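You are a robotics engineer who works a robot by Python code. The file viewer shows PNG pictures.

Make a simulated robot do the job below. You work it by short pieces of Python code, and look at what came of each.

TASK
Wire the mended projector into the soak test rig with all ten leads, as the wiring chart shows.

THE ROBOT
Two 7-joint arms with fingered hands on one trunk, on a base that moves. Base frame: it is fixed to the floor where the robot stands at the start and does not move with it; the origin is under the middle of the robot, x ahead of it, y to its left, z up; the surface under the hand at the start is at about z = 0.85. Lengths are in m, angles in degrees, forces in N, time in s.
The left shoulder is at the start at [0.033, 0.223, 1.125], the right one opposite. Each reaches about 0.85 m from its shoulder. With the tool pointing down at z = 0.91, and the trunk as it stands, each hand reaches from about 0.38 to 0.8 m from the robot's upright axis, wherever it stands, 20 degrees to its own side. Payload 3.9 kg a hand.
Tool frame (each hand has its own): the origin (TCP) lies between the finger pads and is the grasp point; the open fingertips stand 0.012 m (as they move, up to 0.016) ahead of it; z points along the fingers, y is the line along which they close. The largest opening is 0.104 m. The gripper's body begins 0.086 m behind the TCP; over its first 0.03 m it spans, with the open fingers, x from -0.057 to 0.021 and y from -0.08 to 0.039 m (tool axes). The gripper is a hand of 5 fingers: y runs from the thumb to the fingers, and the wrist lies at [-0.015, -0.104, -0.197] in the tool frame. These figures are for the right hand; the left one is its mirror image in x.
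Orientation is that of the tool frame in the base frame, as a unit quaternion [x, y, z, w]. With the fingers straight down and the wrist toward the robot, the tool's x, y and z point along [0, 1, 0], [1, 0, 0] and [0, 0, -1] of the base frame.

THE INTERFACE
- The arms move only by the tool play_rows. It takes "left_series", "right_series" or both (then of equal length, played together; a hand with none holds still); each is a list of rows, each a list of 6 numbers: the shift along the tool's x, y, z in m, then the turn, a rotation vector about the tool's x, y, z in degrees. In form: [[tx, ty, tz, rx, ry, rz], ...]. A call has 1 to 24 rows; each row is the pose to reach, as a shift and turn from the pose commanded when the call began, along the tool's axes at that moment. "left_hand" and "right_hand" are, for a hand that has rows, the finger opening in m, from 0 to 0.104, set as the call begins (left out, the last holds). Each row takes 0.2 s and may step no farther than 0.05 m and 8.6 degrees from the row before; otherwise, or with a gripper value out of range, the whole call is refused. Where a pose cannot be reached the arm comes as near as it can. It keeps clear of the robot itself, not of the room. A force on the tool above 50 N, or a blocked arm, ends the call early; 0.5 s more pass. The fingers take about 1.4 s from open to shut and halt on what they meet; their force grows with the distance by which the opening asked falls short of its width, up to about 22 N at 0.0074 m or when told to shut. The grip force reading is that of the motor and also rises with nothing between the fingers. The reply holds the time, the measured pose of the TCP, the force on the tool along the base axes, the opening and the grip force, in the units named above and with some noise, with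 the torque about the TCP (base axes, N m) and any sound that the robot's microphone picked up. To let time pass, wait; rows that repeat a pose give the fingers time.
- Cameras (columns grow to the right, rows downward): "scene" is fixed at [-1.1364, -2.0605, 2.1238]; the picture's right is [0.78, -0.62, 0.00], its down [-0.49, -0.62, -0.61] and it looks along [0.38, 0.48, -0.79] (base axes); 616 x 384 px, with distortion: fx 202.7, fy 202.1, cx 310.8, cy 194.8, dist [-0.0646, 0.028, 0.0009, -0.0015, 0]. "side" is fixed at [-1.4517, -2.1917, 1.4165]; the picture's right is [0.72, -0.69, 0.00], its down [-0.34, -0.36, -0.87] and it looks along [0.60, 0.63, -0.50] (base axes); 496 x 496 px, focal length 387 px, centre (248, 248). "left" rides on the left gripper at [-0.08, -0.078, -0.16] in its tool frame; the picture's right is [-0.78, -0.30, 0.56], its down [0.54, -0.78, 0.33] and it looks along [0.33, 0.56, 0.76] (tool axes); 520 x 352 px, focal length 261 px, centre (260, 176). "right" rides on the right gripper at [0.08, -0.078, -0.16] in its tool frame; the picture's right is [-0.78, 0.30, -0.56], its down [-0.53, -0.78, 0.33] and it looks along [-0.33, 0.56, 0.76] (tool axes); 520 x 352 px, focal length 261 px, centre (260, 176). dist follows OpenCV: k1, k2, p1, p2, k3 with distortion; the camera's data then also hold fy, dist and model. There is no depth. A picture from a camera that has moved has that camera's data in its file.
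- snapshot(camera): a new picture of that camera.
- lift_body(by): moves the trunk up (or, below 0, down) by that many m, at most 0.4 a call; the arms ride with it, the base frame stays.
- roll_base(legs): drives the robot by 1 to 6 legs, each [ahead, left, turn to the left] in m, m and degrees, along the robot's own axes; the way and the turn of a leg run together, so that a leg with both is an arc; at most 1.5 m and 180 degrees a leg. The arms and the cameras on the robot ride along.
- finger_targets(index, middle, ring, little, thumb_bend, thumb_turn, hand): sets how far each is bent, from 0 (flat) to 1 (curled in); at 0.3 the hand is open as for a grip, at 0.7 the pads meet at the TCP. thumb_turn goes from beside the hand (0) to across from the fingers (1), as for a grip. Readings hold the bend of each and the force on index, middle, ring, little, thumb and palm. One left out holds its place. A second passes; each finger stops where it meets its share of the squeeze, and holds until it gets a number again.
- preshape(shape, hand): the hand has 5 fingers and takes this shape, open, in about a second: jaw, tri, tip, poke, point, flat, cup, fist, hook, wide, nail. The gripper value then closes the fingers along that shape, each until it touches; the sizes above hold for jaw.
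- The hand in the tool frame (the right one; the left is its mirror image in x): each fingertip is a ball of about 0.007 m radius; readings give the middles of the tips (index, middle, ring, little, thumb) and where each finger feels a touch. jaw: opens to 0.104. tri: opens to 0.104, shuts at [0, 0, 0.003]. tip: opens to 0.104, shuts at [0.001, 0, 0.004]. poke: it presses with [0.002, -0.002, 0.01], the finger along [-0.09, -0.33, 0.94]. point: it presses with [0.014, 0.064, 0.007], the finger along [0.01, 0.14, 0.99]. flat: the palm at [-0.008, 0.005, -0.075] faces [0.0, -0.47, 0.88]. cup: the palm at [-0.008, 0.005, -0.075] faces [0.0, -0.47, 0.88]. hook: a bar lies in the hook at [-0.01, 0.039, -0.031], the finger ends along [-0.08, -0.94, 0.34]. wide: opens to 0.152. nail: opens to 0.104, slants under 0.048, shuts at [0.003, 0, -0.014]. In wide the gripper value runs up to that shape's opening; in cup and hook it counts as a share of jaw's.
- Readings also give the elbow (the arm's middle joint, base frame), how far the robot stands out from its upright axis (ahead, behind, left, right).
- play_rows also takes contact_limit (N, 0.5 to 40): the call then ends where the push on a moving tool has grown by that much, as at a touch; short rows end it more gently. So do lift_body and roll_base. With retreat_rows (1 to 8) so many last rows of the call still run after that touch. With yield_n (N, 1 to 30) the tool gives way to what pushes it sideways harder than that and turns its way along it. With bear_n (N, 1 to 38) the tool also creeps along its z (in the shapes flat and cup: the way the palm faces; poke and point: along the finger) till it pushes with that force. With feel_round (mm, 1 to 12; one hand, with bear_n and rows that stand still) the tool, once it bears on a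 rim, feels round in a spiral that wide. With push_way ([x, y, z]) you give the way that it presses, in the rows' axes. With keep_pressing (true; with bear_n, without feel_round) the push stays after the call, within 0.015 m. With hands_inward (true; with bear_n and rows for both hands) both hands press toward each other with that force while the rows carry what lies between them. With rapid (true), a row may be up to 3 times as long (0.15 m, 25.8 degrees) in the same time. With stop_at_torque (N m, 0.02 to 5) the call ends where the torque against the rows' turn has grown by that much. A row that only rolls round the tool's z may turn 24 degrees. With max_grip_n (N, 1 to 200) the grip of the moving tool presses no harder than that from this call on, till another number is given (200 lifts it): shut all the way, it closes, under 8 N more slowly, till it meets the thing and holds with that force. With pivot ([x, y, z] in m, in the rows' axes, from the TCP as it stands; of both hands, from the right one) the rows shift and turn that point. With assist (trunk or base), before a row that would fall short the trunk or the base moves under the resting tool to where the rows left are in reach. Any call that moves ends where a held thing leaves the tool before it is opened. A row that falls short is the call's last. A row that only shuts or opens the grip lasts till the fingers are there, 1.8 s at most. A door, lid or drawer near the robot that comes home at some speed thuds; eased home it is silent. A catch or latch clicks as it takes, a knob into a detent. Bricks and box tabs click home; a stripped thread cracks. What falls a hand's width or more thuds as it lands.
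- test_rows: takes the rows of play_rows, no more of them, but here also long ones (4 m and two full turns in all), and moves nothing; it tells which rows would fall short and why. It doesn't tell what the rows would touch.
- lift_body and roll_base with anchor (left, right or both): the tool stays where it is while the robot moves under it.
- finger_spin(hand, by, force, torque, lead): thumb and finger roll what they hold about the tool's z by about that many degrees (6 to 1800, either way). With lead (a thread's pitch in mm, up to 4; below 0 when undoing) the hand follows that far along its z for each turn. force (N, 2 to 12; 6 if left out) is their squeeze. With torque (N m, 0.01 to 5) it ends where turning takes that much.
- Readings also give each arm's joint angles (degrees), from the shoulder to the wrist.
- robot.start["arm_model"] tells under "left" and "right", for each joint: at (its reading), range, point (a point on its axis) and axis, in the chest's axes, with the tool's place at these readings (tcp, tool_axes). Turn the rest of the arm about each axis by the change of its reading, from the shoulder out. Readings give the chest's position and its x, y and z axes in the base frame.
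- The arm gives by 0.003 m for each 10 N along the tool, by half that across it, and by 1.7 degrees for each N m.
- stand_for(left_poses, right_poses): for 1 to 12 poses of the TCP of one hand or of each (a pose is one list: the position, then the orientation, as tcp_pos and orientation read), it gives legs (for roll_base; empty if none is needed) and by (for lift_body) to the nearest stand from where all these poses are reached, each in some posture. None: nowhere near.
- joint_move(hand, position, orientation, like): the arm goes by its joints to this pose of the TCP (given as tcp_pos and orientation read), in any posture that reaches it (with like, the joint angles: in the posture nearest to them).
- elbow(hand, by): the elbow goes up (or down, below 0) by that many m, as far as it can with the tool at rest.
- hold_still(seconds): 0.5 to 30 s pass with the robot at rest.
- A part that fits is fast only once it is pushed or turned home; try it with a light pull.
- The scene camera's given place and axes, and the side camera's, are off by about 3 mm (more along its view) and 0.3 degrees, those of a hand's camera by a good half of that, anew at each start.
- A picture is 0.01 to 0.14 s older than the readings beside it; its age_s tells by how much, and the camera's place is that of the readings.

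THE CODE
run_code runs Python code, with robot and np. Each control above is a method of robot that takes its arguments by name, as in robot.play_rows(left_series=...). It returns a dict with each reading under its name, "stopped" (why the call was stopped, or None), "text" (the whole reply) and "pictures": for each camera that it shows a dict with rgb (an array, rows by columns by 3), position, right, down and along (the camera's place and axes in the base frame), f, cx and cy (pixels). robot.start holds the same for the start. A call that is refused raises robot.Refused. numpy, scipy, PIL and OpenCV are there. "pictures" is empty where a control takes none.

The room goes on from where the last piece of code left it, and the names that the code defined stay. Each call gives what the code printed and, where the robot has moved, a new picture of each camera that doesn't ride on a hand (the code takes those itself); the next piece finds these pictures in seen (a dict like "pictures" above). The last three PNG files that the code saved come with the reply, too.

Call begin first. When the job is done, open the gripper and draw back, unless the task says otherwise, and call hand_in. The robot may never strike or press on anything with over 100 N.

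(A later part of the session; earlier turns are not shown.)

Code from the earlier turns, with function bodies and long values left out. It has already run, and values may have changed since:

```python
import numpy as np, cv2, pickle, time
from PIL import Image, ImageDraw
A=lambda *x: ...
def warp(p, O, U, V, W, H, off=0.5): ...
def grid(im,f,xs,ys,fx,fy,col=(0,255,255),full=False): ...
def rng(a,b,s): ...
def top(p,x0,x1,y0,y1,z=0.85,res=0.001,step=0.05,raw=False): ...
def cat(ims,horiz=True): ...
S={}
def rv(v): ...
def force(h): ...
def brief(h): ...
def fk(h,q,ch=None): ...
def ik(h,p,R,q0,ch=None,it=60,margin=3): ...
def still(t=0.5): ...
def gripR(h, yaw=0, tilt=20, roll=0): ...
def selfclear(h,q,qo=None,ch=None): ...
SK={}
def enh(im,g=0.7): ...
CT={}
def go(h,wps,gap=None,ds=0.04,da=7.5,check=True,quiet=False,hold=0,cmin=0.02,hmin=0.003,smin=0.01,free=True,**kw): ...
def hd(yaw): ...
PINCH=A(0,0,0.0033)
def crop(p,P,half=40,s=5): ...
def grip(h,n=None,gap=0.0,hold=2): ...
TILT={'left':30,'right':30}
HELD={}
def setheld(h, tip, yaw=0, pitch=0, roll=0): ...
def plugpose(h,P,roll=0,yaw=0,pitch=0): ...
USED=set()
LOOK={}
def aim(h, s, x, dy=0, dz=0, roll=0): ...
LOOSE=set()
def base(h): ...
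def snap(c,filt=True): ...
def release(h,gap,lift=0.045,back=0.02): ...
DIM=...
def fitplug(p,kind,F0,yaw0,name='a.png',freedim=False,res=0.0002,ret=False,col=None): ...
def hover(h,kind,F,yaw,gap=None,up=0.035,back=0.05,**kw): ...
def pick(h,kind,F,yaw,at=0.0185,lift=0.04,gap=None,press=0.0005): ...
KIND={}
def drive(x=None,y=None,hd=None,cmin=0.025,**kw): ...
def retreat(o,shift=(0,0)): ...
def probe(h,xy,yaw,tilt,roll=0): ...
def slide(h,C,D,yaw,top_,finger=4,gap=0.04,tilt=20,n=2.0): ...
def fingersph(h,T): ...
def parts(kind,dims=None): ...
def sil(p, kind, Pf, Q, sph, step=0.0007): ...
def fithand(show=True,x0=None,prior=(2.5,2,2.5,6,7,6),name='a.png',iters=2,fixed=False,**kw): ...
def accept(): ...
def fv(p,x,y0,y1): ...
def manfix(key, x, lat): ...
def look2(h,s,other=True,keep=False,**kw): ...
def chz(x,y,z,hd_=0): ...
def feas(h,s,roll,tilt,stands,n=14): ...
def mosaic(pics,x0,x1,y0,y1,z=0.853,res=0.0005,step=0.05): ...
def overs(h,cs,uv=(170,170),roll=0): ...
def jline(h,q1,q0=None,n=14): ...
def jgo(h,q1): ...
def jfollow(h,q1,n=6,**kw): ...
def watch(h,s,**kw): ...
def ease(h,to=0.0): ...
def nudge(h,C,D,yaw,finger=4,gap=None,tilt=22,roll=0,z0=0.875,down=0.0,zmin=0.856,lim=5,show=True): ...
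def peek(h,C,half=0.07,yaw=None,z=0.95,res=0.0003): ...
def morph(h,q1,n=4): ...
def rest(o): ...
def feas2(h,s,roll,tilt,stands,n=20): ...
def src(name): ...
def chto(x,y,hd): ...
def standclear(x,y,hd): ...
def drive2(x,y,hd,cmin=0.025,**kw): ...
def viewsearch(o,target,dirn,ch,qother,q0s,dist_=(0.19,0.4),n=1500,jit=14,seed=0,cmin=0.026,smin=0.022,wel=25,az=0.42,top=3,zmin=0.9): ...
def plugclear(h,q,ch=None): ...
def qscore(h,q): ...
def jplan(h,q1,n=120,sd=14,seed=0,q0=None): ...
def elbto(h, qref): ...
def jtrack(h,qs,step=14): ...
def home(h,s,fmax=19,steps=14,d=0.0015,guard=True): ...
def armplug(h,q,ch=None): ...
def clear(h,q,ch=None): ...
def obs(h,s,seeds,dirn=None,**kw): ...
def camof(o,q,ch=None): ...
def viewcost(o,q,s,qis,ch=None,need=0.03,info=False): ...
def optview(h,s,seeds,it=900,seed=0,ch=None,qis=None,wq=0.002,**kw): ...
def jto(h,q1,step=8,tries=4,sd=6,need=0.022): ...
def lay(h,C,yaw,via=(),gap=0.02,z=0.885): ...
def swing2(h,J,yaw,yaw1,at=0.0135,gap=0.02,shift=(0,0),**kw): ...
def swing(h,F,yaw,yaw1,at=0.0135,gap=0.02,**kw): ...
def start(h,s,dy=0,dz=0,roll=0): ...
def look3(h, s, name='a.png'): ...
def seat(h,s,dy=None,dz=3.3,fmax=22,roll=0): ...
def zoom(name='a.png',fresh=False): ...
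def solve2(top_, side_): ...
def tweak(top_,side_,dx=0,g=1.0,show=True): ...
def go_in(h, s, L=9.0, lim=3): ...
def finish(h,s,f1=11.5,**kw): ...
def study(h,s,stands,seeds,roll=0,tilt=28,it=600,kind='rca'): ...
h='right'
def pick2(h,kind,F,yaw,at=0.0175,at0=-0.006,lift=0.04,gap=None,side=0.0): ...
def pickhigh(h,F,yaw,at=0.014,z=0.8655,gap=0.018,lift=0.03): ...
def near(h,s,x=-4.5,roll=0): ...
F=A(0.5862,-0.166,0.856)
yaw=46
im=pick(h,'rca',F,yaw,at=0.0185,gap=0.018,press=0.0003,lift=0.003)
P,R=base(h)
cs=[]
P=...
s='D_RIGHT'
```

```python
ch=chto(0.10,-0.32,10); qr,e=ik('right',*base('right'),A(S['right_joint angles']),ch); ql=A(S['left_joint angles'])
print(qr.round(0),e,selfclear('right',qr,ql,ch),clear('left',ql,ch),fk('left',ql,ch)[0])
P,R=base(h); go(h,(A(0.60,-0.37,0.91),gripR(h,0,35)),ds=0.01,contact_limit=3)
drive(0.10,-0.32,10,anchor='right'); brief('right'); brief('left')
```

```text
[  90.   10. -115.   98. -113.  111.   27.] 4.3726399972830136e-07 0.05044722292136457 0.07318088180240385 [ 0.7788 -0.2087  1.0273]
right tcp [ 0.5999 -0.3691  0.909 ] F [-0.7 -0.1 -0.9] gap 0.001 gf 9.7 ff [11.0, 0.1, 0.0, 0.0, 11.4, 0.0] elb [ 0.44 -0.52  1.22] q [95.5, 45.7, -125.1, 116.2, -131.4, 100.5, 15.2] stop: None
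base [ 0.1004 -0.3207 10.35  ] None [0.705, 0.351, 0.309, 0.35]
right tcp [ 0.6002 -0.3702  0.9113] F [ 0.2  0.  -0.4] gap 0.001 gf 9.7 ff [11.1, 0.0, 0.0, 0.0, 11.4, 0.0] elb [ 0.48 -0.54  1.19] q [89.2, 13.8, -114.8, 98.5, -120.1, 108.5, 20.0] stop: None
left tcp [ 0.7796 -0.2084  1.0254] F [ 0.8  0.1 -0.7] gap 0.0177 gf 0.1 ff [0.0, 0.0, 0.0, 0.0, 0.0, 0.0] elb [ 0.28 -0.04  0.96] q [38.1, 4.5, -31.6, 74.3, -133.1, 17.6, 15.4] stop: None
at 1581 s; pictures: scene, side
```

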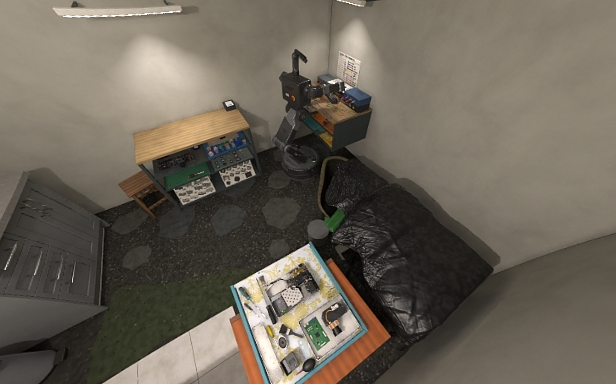

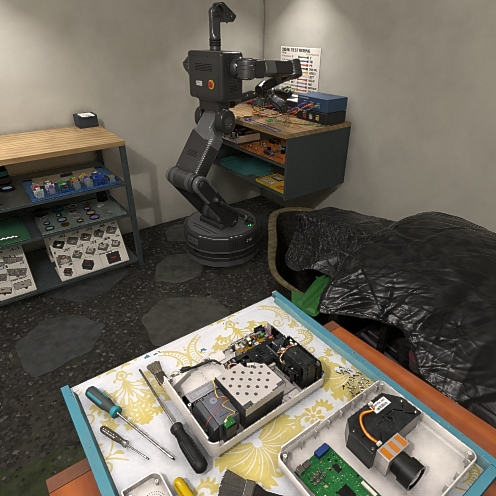

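```python
LOOK.clear(); setheld(h,(30.5,1.5,-7),yaw=4)
go(h,plugpose(h,SK[s]+A(-0.095,0.0,0.002)),ds=0.008,contact_limit=3)
qis=[ik(h,*plugpose(h,SK[s]+A(dx,0,0)),A(S['right_joint angles']))[0] for dx in (-0.095,-0.05,-0.015,0.012)]
qv=optview(h,s,[A(S['left_joint angles']),A([34,-5,-23,75,-138,20,9])],it=900,wq=0.002,qis=qis)
jto('left',qv,step=10); still(); a=snap('left'); b=snap('right')
im=warp(a,SK[s]+A(-0.15,0,0.11),A(0.0003,0,0),A(0,0,-0.0003),600,500)
cat([grid(np.asarray(enh(im,0.7)),'%d',rng(-150,30,20),rng(-40,110,20),lambda a:(a+150)/0.3,lambda b:(110-b)/0.3),Image.fromarray(b['rgb']).resize((780,528),Image.LANCZOS)]).save('a.png')
```

```text
right tcp [ 0.6065 -0.3993  0.8925] F [-0.4  0.5  0.2] gap 0.001 gf 9.9 ff [11.0, 0.0, 0.0, 0.0, 11.5, 0.0] elb [ 0.48 -0.55  1.19] q [89.6, 16.1, -118.6, 97.6, -118.8, 105.2, 22.3] stop: None
   cost 6.23 pen 0.00 D 0.30 el 9 az 17 uv [62. 36.] cl [0.053 0.034 0.031 0.066 0.033] q [  33.   -7.  -20.   71. -129.   19.   -3.] cam [ 0.638 -0.117  0.933]
   cost 6.29 pen 0.00 D 0.30 el 9 az 18 uv [63. 44.] cl [0.052 0.032 0.03  0.062 0.032] q [  32.   -7.  -20.   73. -138.   19.    5.] cam [ 0.628 -0.116  0.932]
  via [  36.   -1.  -26.   73. -131.   18.    6.] score 0.035 cap 0.033
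left tcp [ 0.781  -0.2224  1.0141] F [-0.8 -0.2  0.4] gap 0.0177 gf 0.0 ff [0.1, 0.1, 0.1, 0.1, 0.1, 0.1] elb [ 0.28 -0.08  0.95] q [35.3, -1.9, -26.5, 71.2, -132.7, 15.5, 8.6] stop: None
at 1587 s; pictures: scene, side, a.png
```

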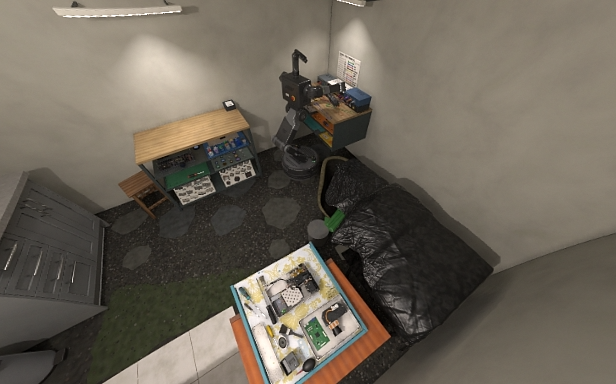

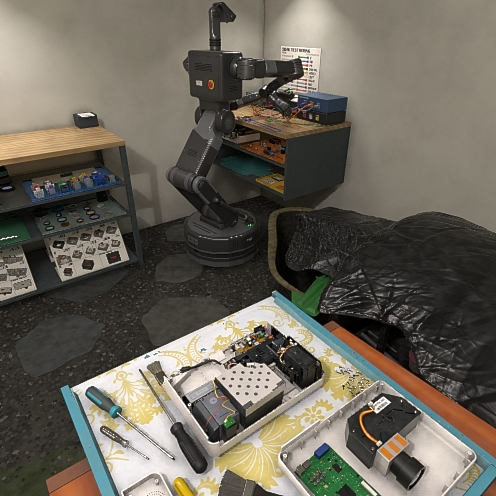

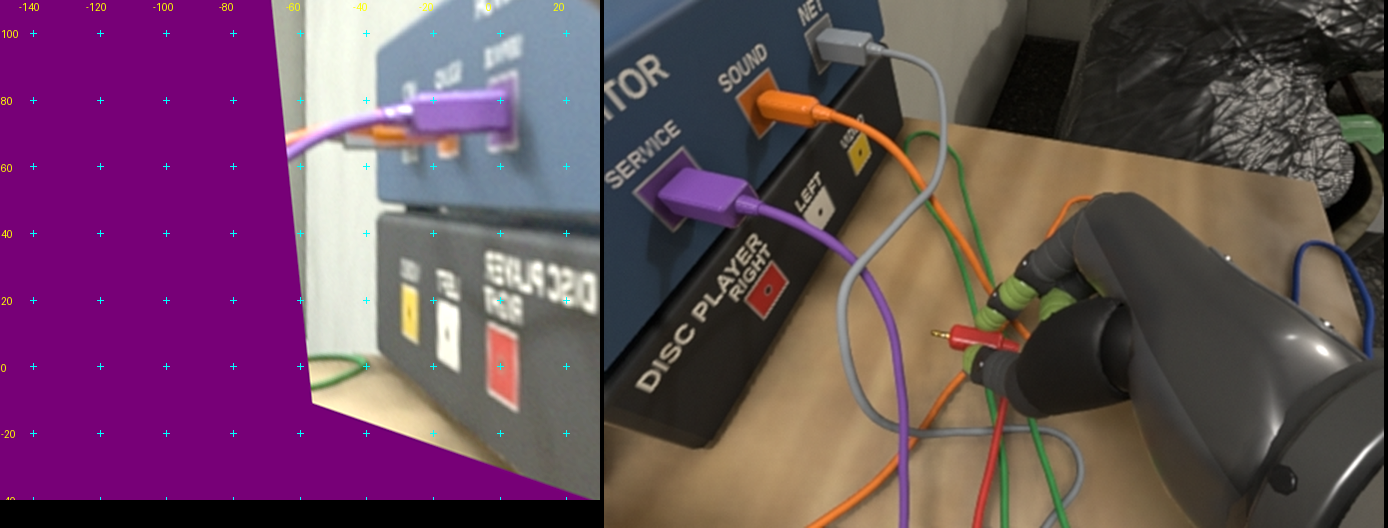

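```python
go(h,plugpose(h,SK[s]+A(-0.015,0.0,0.0)),ds=0.005,contact_limit=3,cmin=0.008); still(); print(force(h))
look2(h,s,prior=(2.5,2,2.5,3,10,8)); cat([Image.fromarray(LOOK['b']['rgb']).resize((780,528),Image.LANCZOS),crop(LOOK['a'],SK[s]+A(-0.02,0,0.035),66,4)]).save('b.png')
```

```text
right tcp [ 0.6871 -0.4017  0.8893] F [-1.4  0.6 -0.6] gap 0.001 gf 10.0 ff [11.0, 0.0, 0.0, 0.0, 11.3, 0.0] elb [ 0.48 -0.54  1.19] q [89.2, 13.7, -119.0, 80.0, -120.6, 97.1, 9.0] stop: None
[-0.9552  0.3841 -1.5   ]
  fix right [ 0.3  0.6 -0.2] ['RIGHT']
  fix left [-0.5  0.2 -0.3] ['RIGHT', 'LEFT', 'VIDEO']
  fit [-0.5  1.1  0.2 -1.4 -1.1  2.4] tip [-15.7   3.   -0.9] yaw 2.6 pitch -1.1 roll -1.3
at 1592 s; pictures: scene, side, a.png, b.png
```

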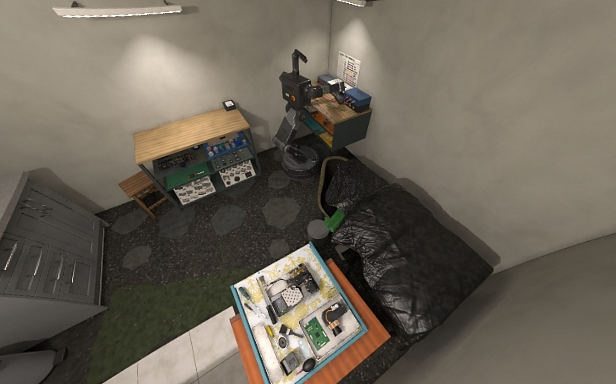

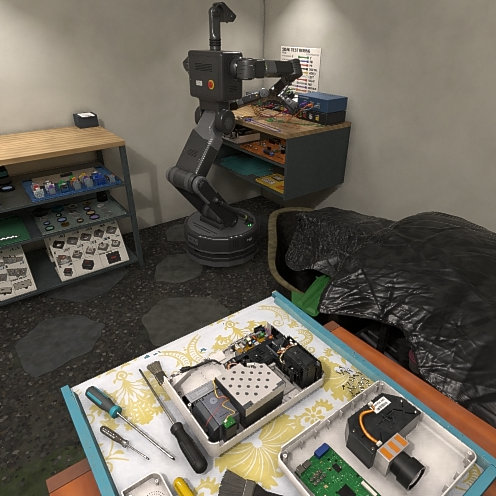

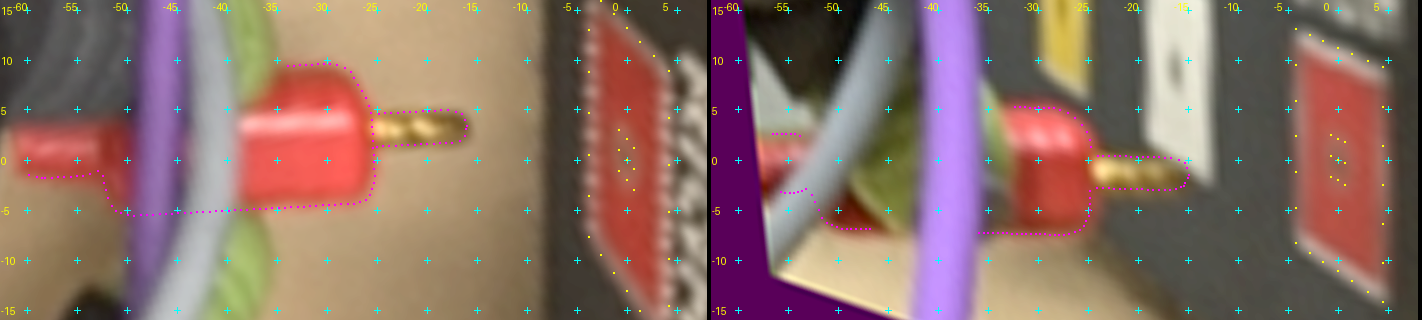

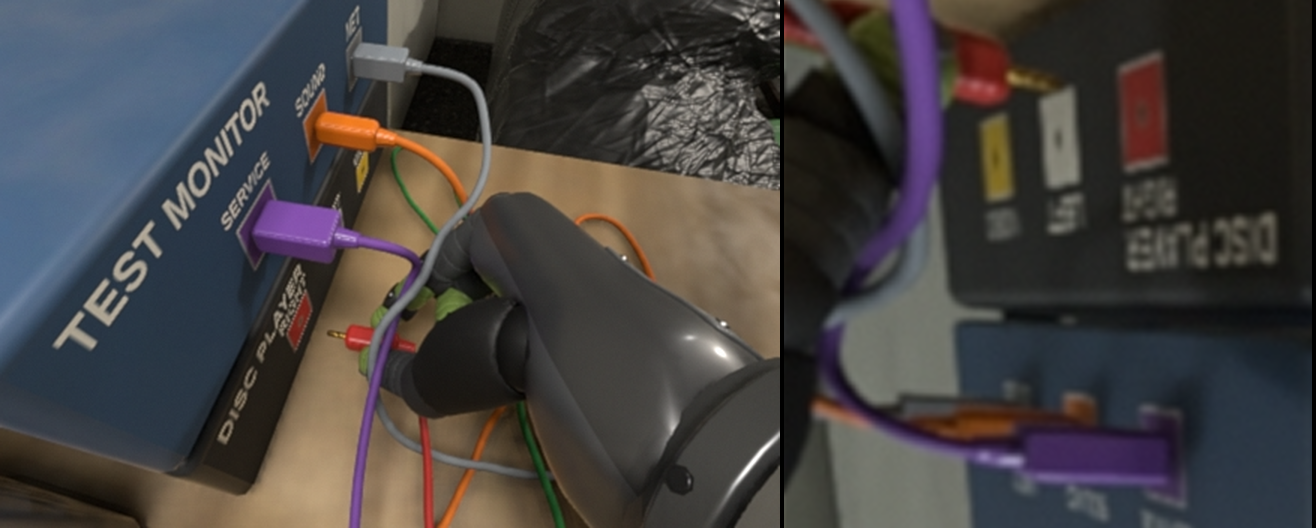

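```python
near(h,s,x=-8)
```

```text
in grip [29.8  3.5 -7.2] off [ 0.1  0.9 -0.2]
  fit [ 0.2 -0.4 -0.8 -1.4  0.4  0.3] tip [-7.9 -0.2 -0.7] yaw 0.3 pitch 0.4 roll -1.5
at 1593 s; pictures: scene, side, b.png, a.png
```

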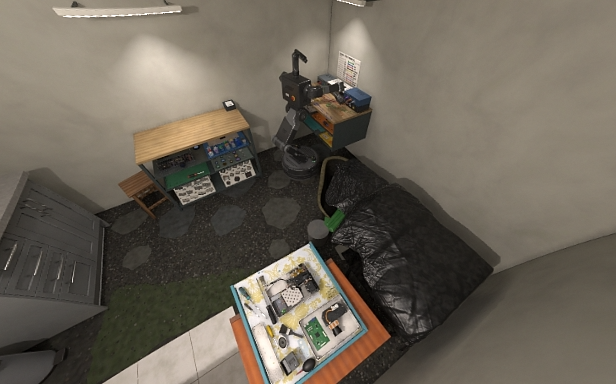

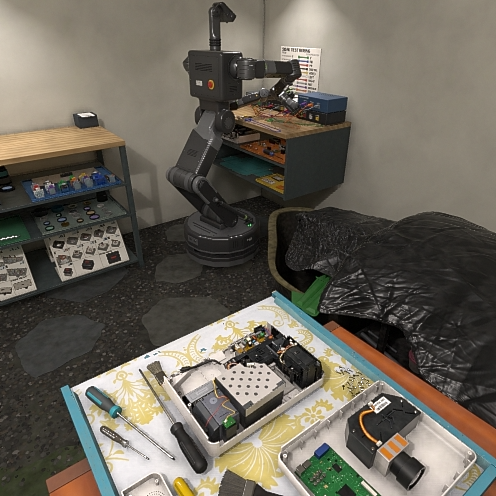

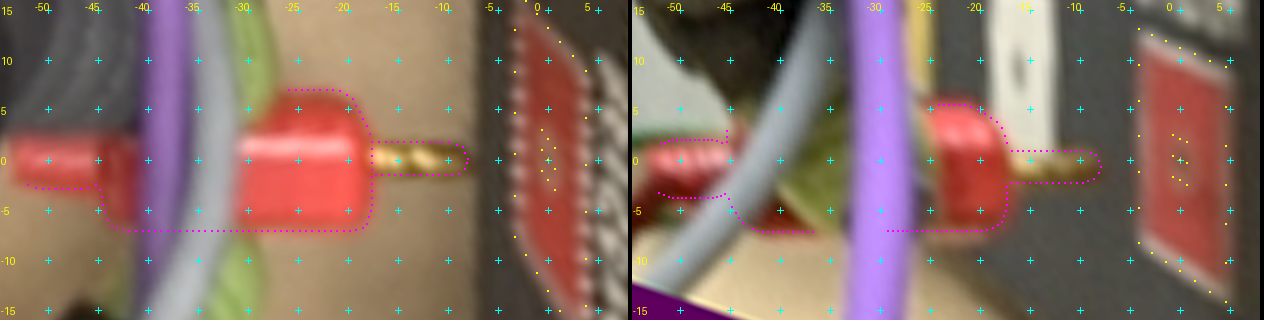

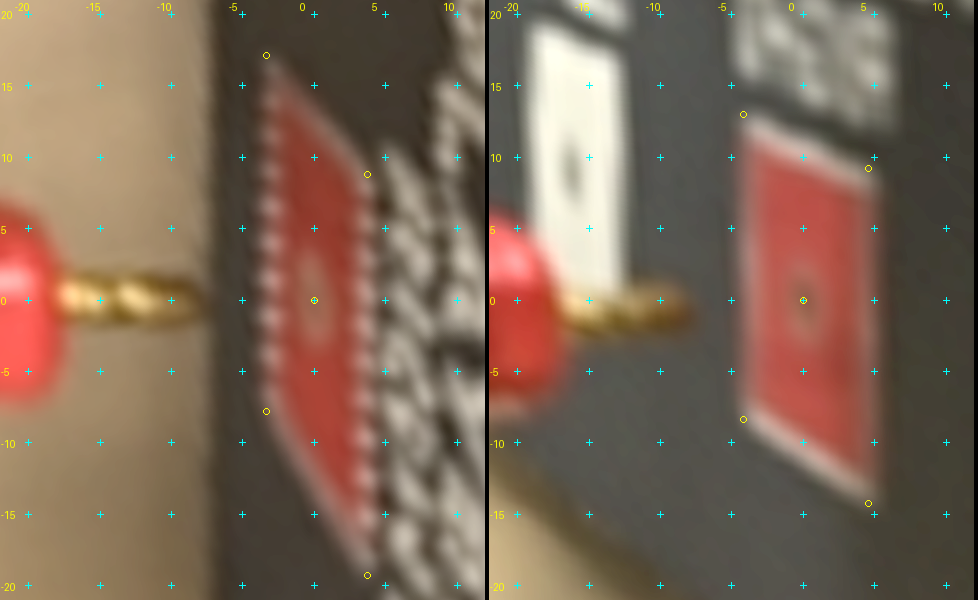

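```python
accept(); tweak(0,-0.5,show=False); go_in(h,s)
```

```text
in grip [30.   3.3 -7.8] off [ 0.3 -0.   0.1]
move 0.24 0.54
  >> stopped in row 15 (right hand): the force on the tool changed by as much as was asked; the commanded pose now lies on the row's line, as far along as the tool got
right tcp [ 0.7066 -0.4039  0.8914] F [-1.   0.7 -0.3] gap 0.0003 gf 21.9 ff [22.0, 0.1, 0.1, 0.1, 22.4, 0.0] elb [ 0.48 -0.53  1.19] q [88.4, 12.0, -118.8, 73.8, -120.4, 96.6, 7.7] stop: stopped in row 15 (right hand): the force on the tool changed by as much as was asked; the commanded pose now lies on the row's line, as far along as the tool got
entered [ 3.9 -2.5  0.8] [-0.3  1.6 -0.1]
0 read [ 4.9 -1.2  0.4] F [-2.3 -1.2 -0.3] gf 22.0
1 read [ 5.2 -1.3  0.4] F [-3.8 -0.6  0.1] gf 21.8
2 read [ 4.9 -3.2  0.2] F [-5.5 -1.6  0.8] gf 21.7
at 1601 s; pictures: scene, side, a.png
```

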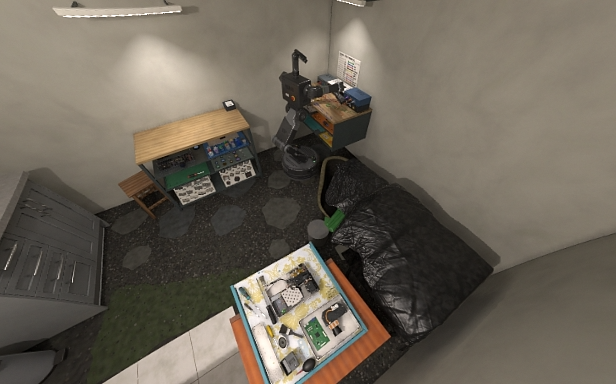

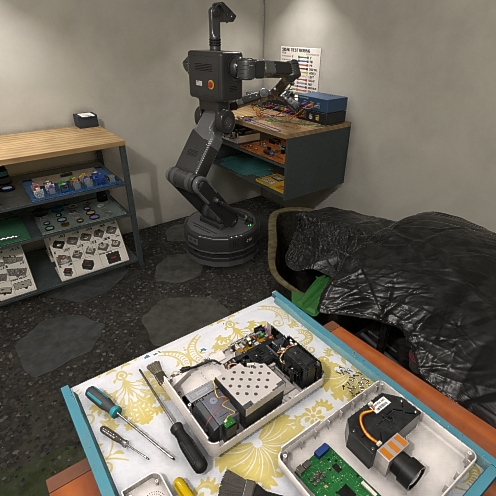

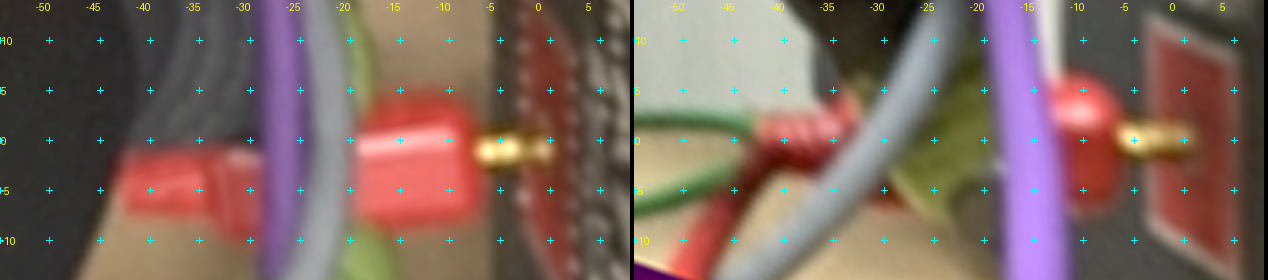

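```python
code='''
def out(s): return dict(lift=0.024,back=0.06) if s[0]=='D' else dict(lift=0.04,back=0.02)
def finish(h,s,f1=13,**kw):
    got=home(h,s,fmax=f1,steps=9,guard=False)
    if got:
        USED.add(s); look3(h,s,'c.png'); release(h,DIM[KIND[h]][1]+0.007,**out(s)); still(); look3(h,s); return True
    return seat(h,s,**kw)
'''
t=open('lib53.py').read(); t=t[t.index('def seat'):].replace('lift=0.04,back=0.02','**out(s)'); code+=t
open('lib62.py','w').write(code); exec(compile(code,'lib62.py','exec'))
P,R=base(h); go(h,(P+A(0,0.002,0),R),check=False,free=False,quiet=True); finish(h,s)
```

```text
0 read [ 7.1 -1.7  1.2] F [-7.2 -3.4  0.6] gf 22.2
1 read [ 7.2 -0.6  0.3] F [-9.1 -3.1  1.2] gf 22.4
2 read [ 7.7 -0.8  0.5] F [-11.2  -2.4   1. ] gf 21.7
3 read [ 8.  -1.8  0.7] F [-12.6  -2.4   2.9] gf 22.2
4 read [ 9.  -2.5  0.2] F [-13.4  -2.4   3.3] gf 21.8
eased [ 0.5 -2.9  0. ] [ 7.3 -0.7  1. ]
right tcp [ 0.7092 -0.4004  0.8906] F [-1.4  0.4  0.9] gap 0.0162 gf 1.6 ff [1.1, 0.0, 0.1, 0.0, 2.0, 0.1] elb [ 0.48 -0.52  1.18] q [88.2, 11.3, -118.7, 72.4, -120.3, 96.3, 7.1] stop: None
right tcp [ 0.6873 -0.4012  0.8883] F [0.3 0.4 1.1] gap 0.0 gf 22.0 ff [0.1, 0.0, 0.0, 0.0, 0.0, 0.1] elb [ 0.48 -0.53  1.19] q [88.4, 12.6, -118.7, 77.9, -120.2, 98.4, 10.9] stop: None
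0 read [-13.1   0.   -3.1] F [-0.1  0.3  0.1] gf 22.5
1 read [-12.5  -0.4  -1.8] F [-0.3 -0.   0.3] gf 21.4
2 read [-11.    0.2  -2.9] F [0.7 0.4 0.1] gf 22.2
3 read [-9.2  0.3 -1.2] F [-0.5 -0.1 -0.7] gf 22.3
4 read [-9.6  0.3 -2.4] F [-2.   0.   0.6] gf 22.1
5 read [-7.1  1.2 -2.7] F [-3.7 -0.1  0.1] gf 22.2
6 read [-6.6  0.9 -2.7] F [-4.8  0.1 -0.8] gf 22.2
7 read [-5.7  0.5 -3.7] F [-5.3 -0.6 -0.7] gf 22.3
8 read [-5.3  0.5 -3. ] F [-7.  -0.3 -0.6] gf 21.9
9 read [-3.4  1.2 -3.7] F [-8.8  0.  -0.7] gf 22.3
10 read [-2.9  1.  -4.1] F [-9.8 -0.2 -1.1] gf 21.9
11 read [-2.1  1.1 -4. ] F [-10.5  -0.9  -1.7] gf 21.8
12 read [-0.6  0.6 -3.8] F [-11.4  -0.1  -1.3] gf 21.8
13 read [-0.5  0.6 -4.4] F [-12.6  -0.9  -2. ] gf 21.7
NO SNAP
at 1627 s; pictures: scene, side, b.png, a.png
```

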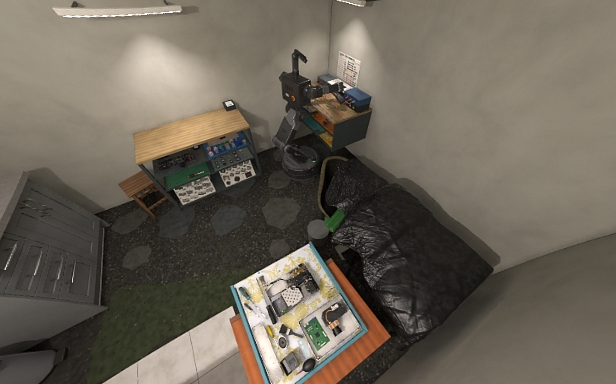

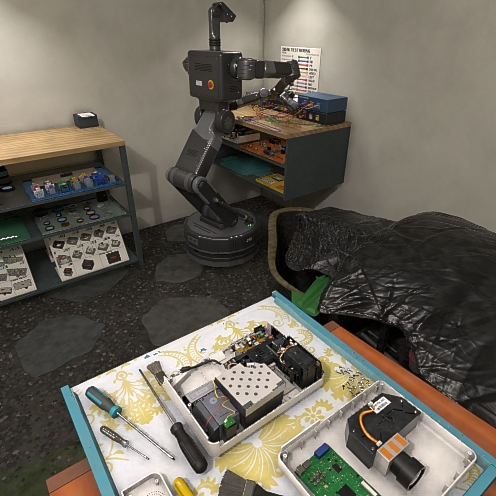

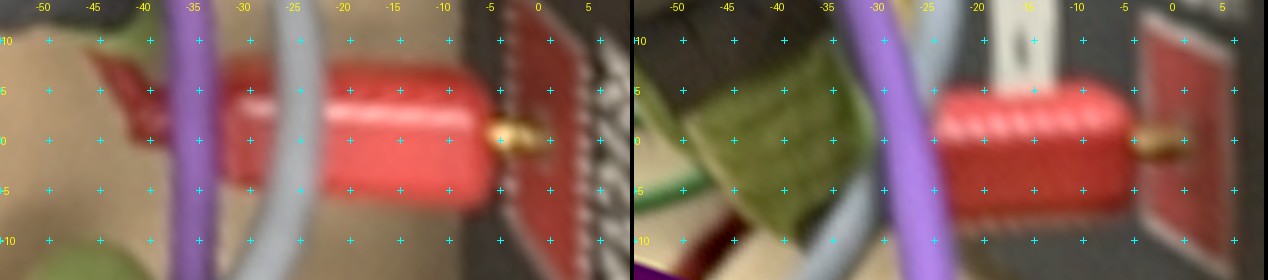

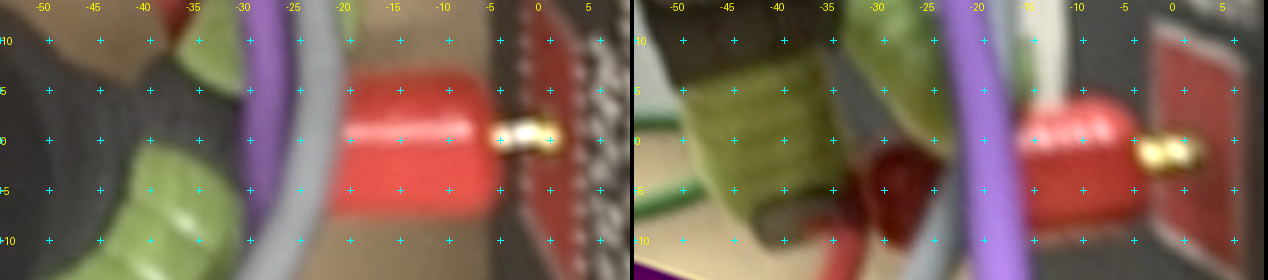

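```python
ease(h); grip(h,None,gap=0.021,hold=2); LOOSE.discard(h); still(); P,R=base(h); print(S['right_fingertips'])
R=rv([0,0,-3])@R
Pn=SK[s]+A(-0.0235,0.0005,0.0025)-LOOK['off']-R@PINCH
go(h,[(A(P[0],Pn[1],Pn[2]),R),(Pn,R)],ds=0.003,check=False,contact_limit=3,quiet=True); still(); look3(h,s,'b.png')
LOOSE.add(h); grip(h,6); grip(h,22); still(); print(force(h).round(1),S['right_fingertips']); look3(h,s)
```

```text
eased [-2.   0.   0.7] [-6.9  0.5 -2. ]
right tcp [ 0.6957 -0.4003  0.8893] F [ 1.   0.3 -0.3] gap 0.0219 gf 14.4 ff [0.0, 0.0, 0.0, 0.0, 0.0, 0.0] elb [ 0.48 -0.53  1.19] q [88.2, 12.1, -118.7, 76.0, -120.3, 97.7, 9.6] stop: None
[[0.0009, 0.0166, 0.0041], [-0.009, -0.0027, -0.0464], [-0.0255, -0.0072, -0.0562], [-0.0363, -0.0084, -0.0615], [-0.0003, -0.0181, 0.0031]]
right tcp [ 0.7075 -0.401   0.8891] F [-1.3  0.2 -0.8] gap 0.0001 gf 6.1 ff [0.0, 0.0, 0.0, 0.0, 0.0, 0.0] elb [ 0.48 -0.52  1.18] q [87.3, 10.1, -118.0, 69.8, -119.0, 97.7, 8.0] stop: None
right tcp [ 0.7075 -0.4011  0.8891] F [-1.3 -0.2 -0.9] gap 0.0001 gf 22.2 ff [0.0, 0.0, 0.0, 0.0, 0.1, 0.0] elb [ 0.48 -0.52  1.18] q [87.3, 10.1, -118.0, 69.8, -119.0, 97.7, 8.0] stop: None
[-0.6 -0.3 -0.4] [[0.0016, 0.0022, 0.0043], [-0.0084, -0.0022, -0.0592], [-0.0263, -0.0052, -0.0661], [-0.0365, -0.005, -0.07], [-0.0042, -0.0044, 0.0021]]
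at 1642 s; pictures: scene, side, b.png, a.png
```

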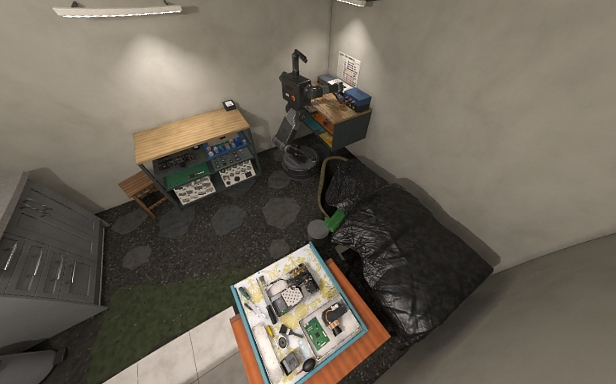

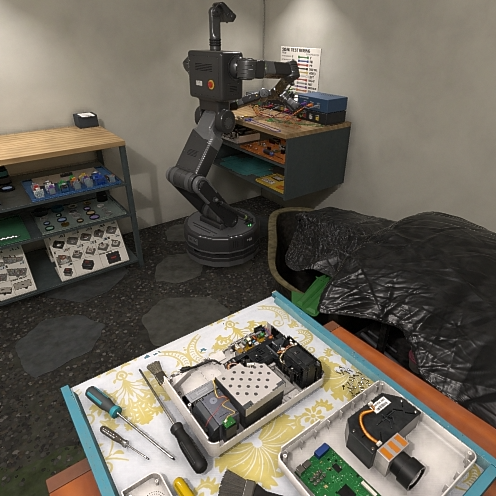

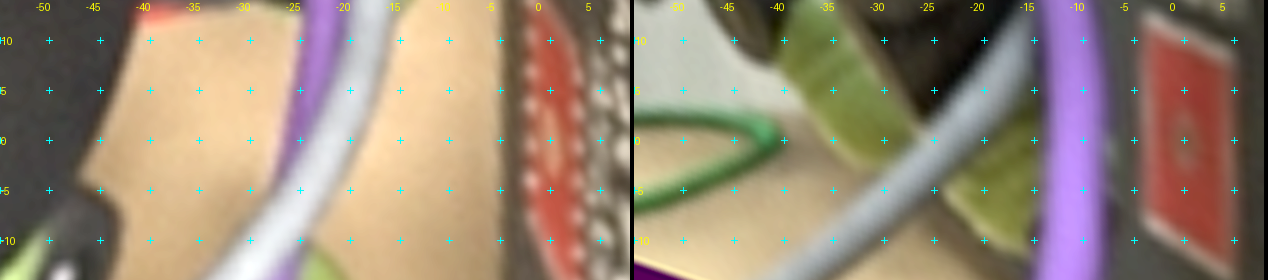

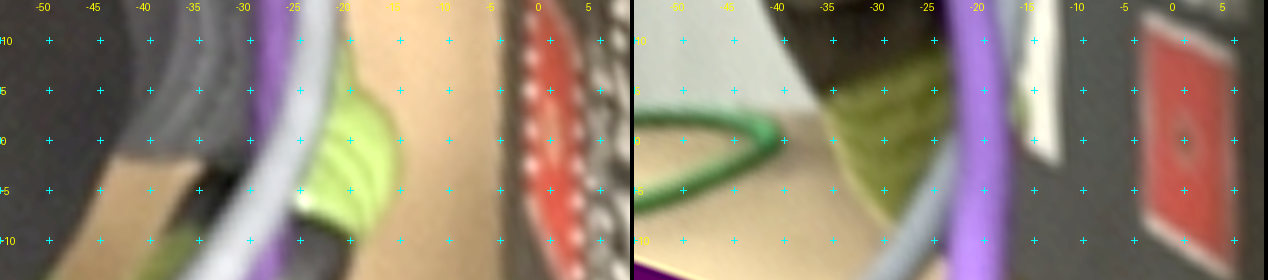

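```python
LOOSE.discard(h); HELD.pop(h,None); grip(h,None,gap=0.02); P,R=base(h)
go(h,[(P+A(-0.03,0,0.005),R),(P+A(-0.08,0.01,0.02),R)],ds=0.008,contact_limit=3,cmin=0.008); still(); p=snap(h)
cat([Image.fromarray(p['rgb']).resize((780,528),Image.LANCZOS),enh(top(p,0.60,0.74,-0.46,-0.30,z=0.856,res=0.00027,step=0.02),0.8)]).save('a.png')
```

```text
right tcp [ 0.7075 -0.4011  0.8892] F [-0.8 -0.7 -0.4] gap 0.0212 gf 0.0 ff [0.1, 0.0, 0.0, 0.0, 0.0, 0.0] elb [ 0.48 -0.52  1.18] q [87.3, 10.1, -118.0, 69.8, -119.0, 97.7, 7.9] stop: None
right tcp [ 0.6289 -0.3892  0.908 ] F [-0.6 -0.3  1.3] gap 0.0178 gf 0.1 ff [0.1, 0.1, 0.0, 0.1, 0.0, 0.0] elb [ 0.48 -0.53  1.2 ] q [89.6, 13.0, -116.0, 89.4, -115.8, 107.3, 21.2] stop: None
at 1650 s; pictures: scene, side, a.png
```

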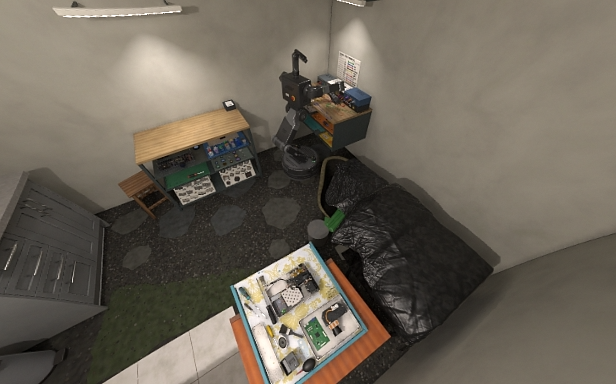

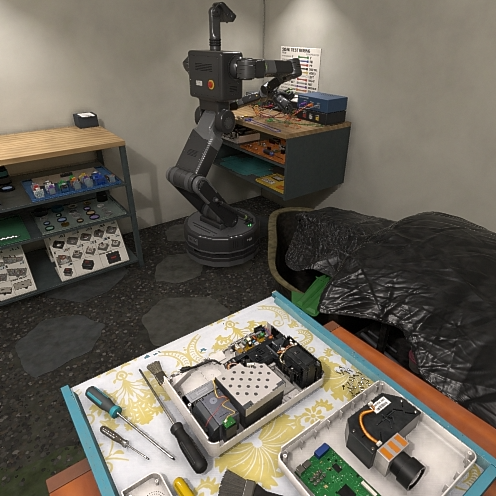

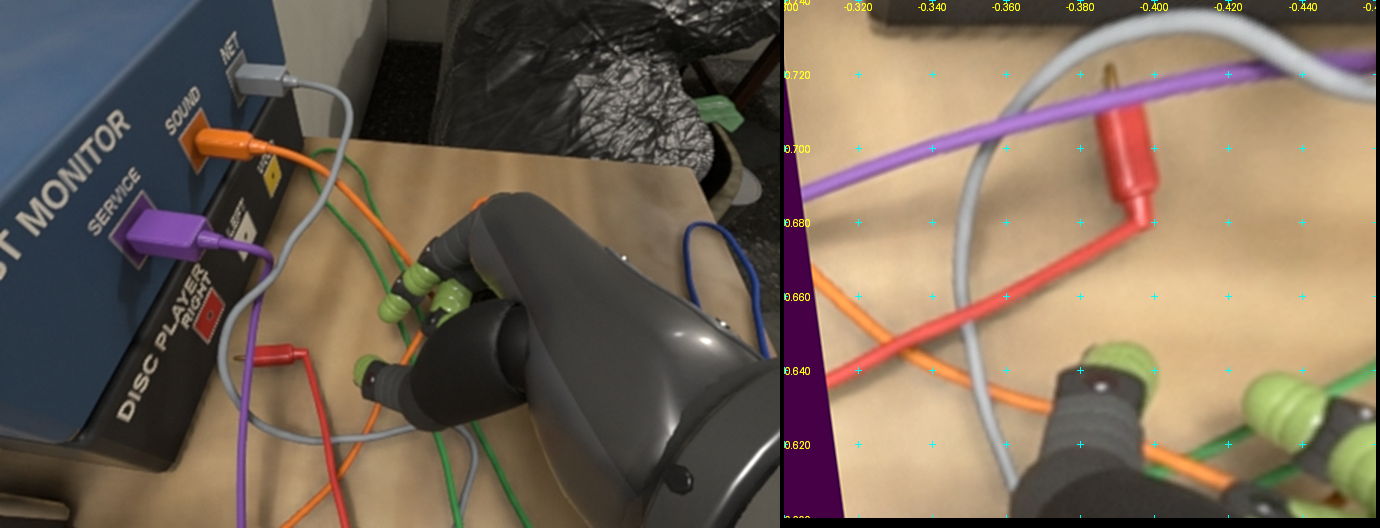

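```python
F,yaw,im=fitplug(p,'rca',A(0.713,-0.3905),10,name='c.png')
go(h,(A(0.655,-0.398,0.888),gripR(h,10,35)),ds=0.01,gap=0.02); still(); F,yaw,im=fitplug(snap(h),'rca',F,yaw,name='b.png')
```

```text
plug front [ 0.71   -0.3904  0.8561] yaw 10.1 score 161 []
right tcp [ 0.6539 -0.3986  0.888 ] F [0.2 0.9 0.2] gap 0.0178 gf 0.1 ff [0.0, 0.0, 0.0, 0.0, 0.1, 0.0] elb [ 0.48 -0.57  1.21] q [92.2, 18.4, -124.0, 96.0, -127.7, 93.1, 10.2] stop: None
  plug front [ 0.7118 -0.3896  0.8561] yaw 11.3 score 188 []
at 1652 s; pictures: scene, side, c.png, b.png
```

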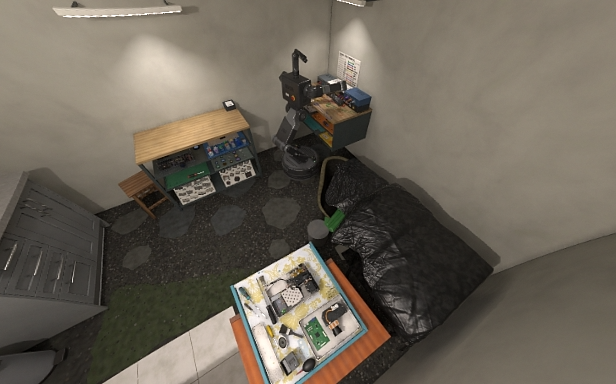

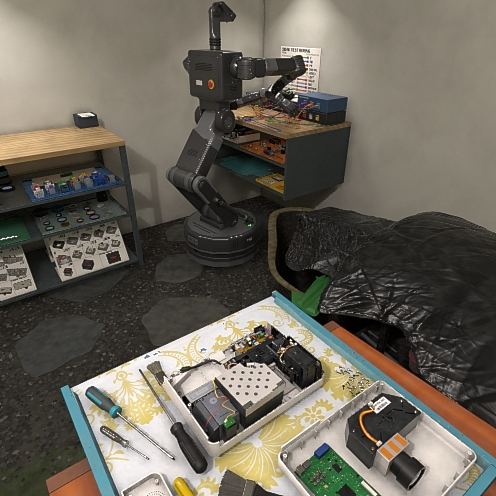

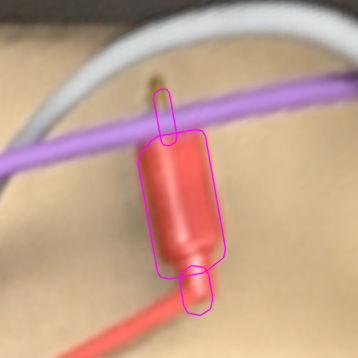

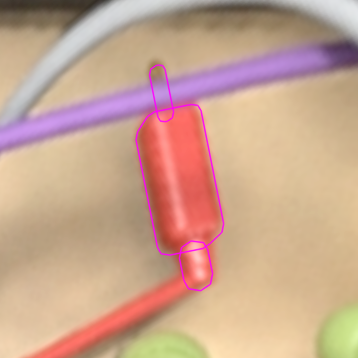

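```python
im=pick(h,'rca',F+A(0.0005,0,0),yaw,at=0.017,gap=0.02,press=0.0005,lift=0.01); im.save('b.png'); print(S['right_fingertips'])
LOOK.clear(); setheld(h,(29,1.5,-7),yaw=3)
go(h,plugpose(h,SK[s]+A(-0.014,0.0,0.0)),ds=0.005,contact_limit=3,cmin=0.008); still(); print(force(h))
look2(h,s,prior=(2.5,2,2.5,3,10,8))
```

```text
>> stopped in row 10 (right hand): the force on the tool changed by as much as was asked; the commanded pose now lies on the row's line, as far along as the tool got
right tcp [ 0.6928 -0.3934  0.863 ] F [-0.4 -0.2  1.3] gap 0.0185 gf 0.0 ff [0.0, 0.0, 0.0, 0.1, 0.9, 0.0] elb [ 0.48 -0.55  1.19] q [88.9, 16.1, -124.6, 84.8, -129.5, 86.4, 4.4] stop: stopped in row 10 (right hand): the force on the tool changed by as much as was asked; the commanded pose now lies on the row's line, as far along as the tool got
right tcp [ 0.6925 -0.3933  0.8631] F [ 0.1 -0.1  1.4] gap 0.0032 gf 3.1 ff [4.9, 0.0, 0.1, 0.1, 6.1, 0.0] elb [ 0.48 -0.55  1.19] q [88.9, 16.1, -124.6, 84.8, -129.5, 86.5, 4.4] stop: None
right tcp [ 0.6925 -0.393   0.8634] F [0.2 0.9 3.4] gap 0.0015 gf 21.6 ff [17.9, 0.0, 0.0, 0.0, 20.8, 0.0] elb [ 0.48 -0.55  1.19] q [89.0, 16.1, -124.6, 84.9, -129.6, 86.5, 4.5] stop: None
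right tcp [ 0.6944 -0.3927  0.8715] F [0.  0.5 0.2] gap 0.0 gf 9.6 ff [11.3, 0.0, 0.1, 0.0, 11.4, 0.0] elb [ 0.48 -0.56  1.2 ] q [90.0, 16.5, -124.2, 85.8, -129.0, 87.0, 4.0] stop: None
[[0.0012, 0.0098, 0.005], [-0.0078, -0.0017, -0.0595], [-0.0262, -0.0039, -0.0663], [-0.0367, -0.0051, -0.0709], [-0.0014, -0.0111, 0.0035]]
right tcp [ 0.6909 -0.4008  0.8903] F [-0.2  0.8  0.5] gap 0.0002 gf 10.1 ff [11.1, 0.0, 0.0, 0.1, 11.4, 0.0] elb [ 0.48 -0.54  1.2 ] q [89.5, 13.7, -120.0, 79.7, -120.6, 95.8, 8.4] stop: None
[-0.7067 -0.7941 -1.2   ]
  fix right [ 0.1 -0.2  0.1] ['RIGHT']
  fix left [-0.9 -0.1  0. ] ['RIGHT', 'LEFT']
  fit [ 0.5  1.  -0.5  0.3 -2.2  6.6] tip [-13.2   4.   -1.7] yaw 6.7 pitch -2.2 roll 0.4
at 1665 s; pictures: scene, side, b.png, a.png
```

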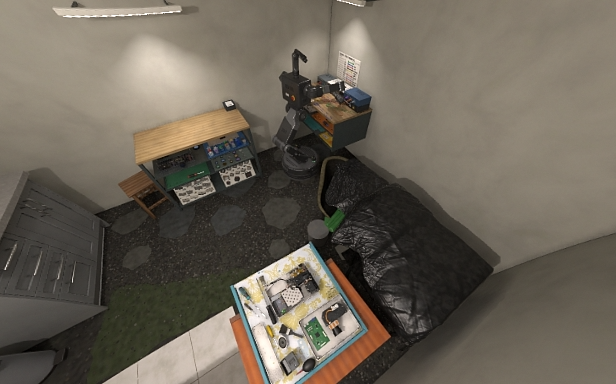

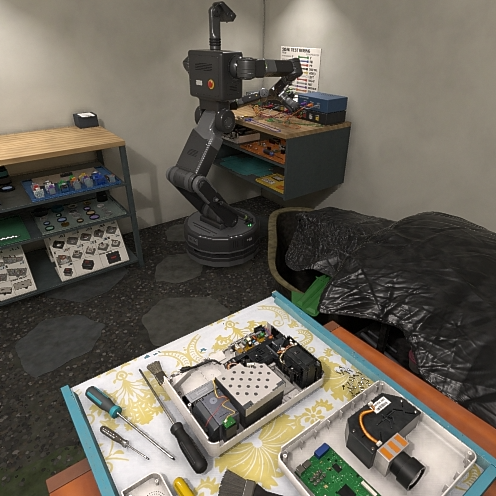

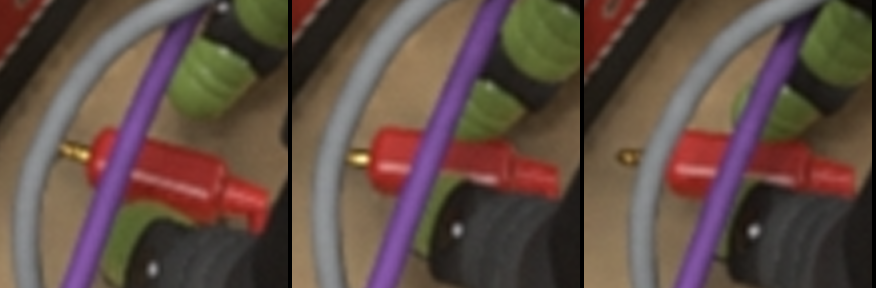

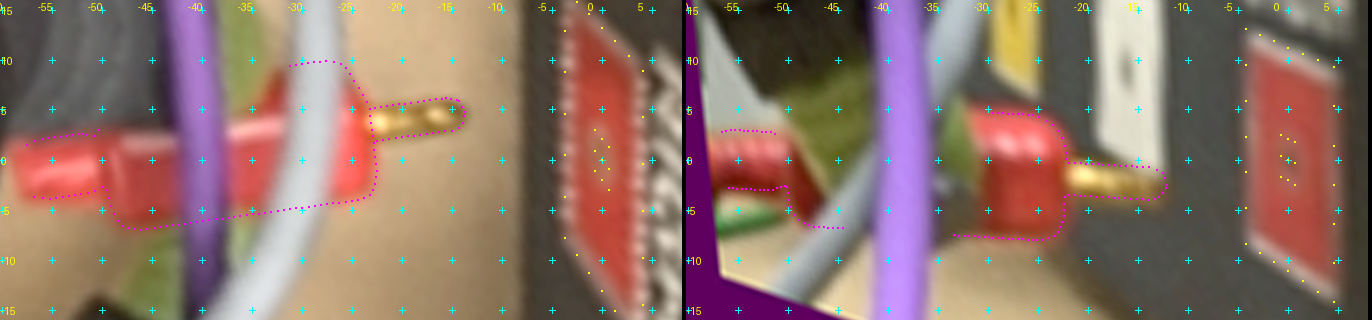

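```python
code='''
def near(h,s,x=-4.5,roll=0,bias=2.5):
    accept(); sg=1 if h=='right' else -1; H0=HELD[h]; R=base(h)[1]; HELD[h]=(H0[0],R.T@rv([0,0,sg*bias])@R@H0[1])
    try: tgt=aim(h,s,x,roll=roll)
    finally: HELD[h]=H0
    go(h,tgt,ds=0.004,da=3,contact_limit=3,quiet=True); still()
    P,R=base(h); T=(P+LOOK['off'],LOOK['Roff']@R); b=snap(h); b['T']=T; b['position']=T[0]+T[1]@CT[h][0]; b['right'],b['down'],b['along']=(T[1]@CT[h][1]).T
    LOOK['b']=b; LOOK['a']=dict(LOOK['a'],rgb=snap(LOOK['a']['cam'])['rgb']); fithand(prior=(2,1.5,1.5,3,5,4),name='b.png'); zoom(fresh=True)
def go_in(h,s,L=9.0,lim=3.5):
    P,R=base(h); t=P+LOOK['off']+LOOK['Roff']@R@HELD[h][0]-SK[s]; LOOK['off']=LOOK['off']-A(0,t[1],t[2])
    go(h,(P+A(-0.001-t[0],0,0),R),ds=0.002,check=False,free=False,quiet=True); home(h,s,fmax=lim,steps=7,guard=False); look3(h,s)
'''
open('lib63.py','w').write(code); exec(compile(code,'lib63.py','exec'))
near(h,s,x=-6)
```

```text
in grip [29.2  5.1 -8.4] off [ 0.2  0.  -0. ]
  fit [-0.3 -0.1  0.1 -0.6 -0.3  0.5] tip [-6.4 -0.2 -0.1] yaw -2.0 pitch -0.2 roll -0.6
at 1667 s; pictures: scene, side, b.png, a.png
```

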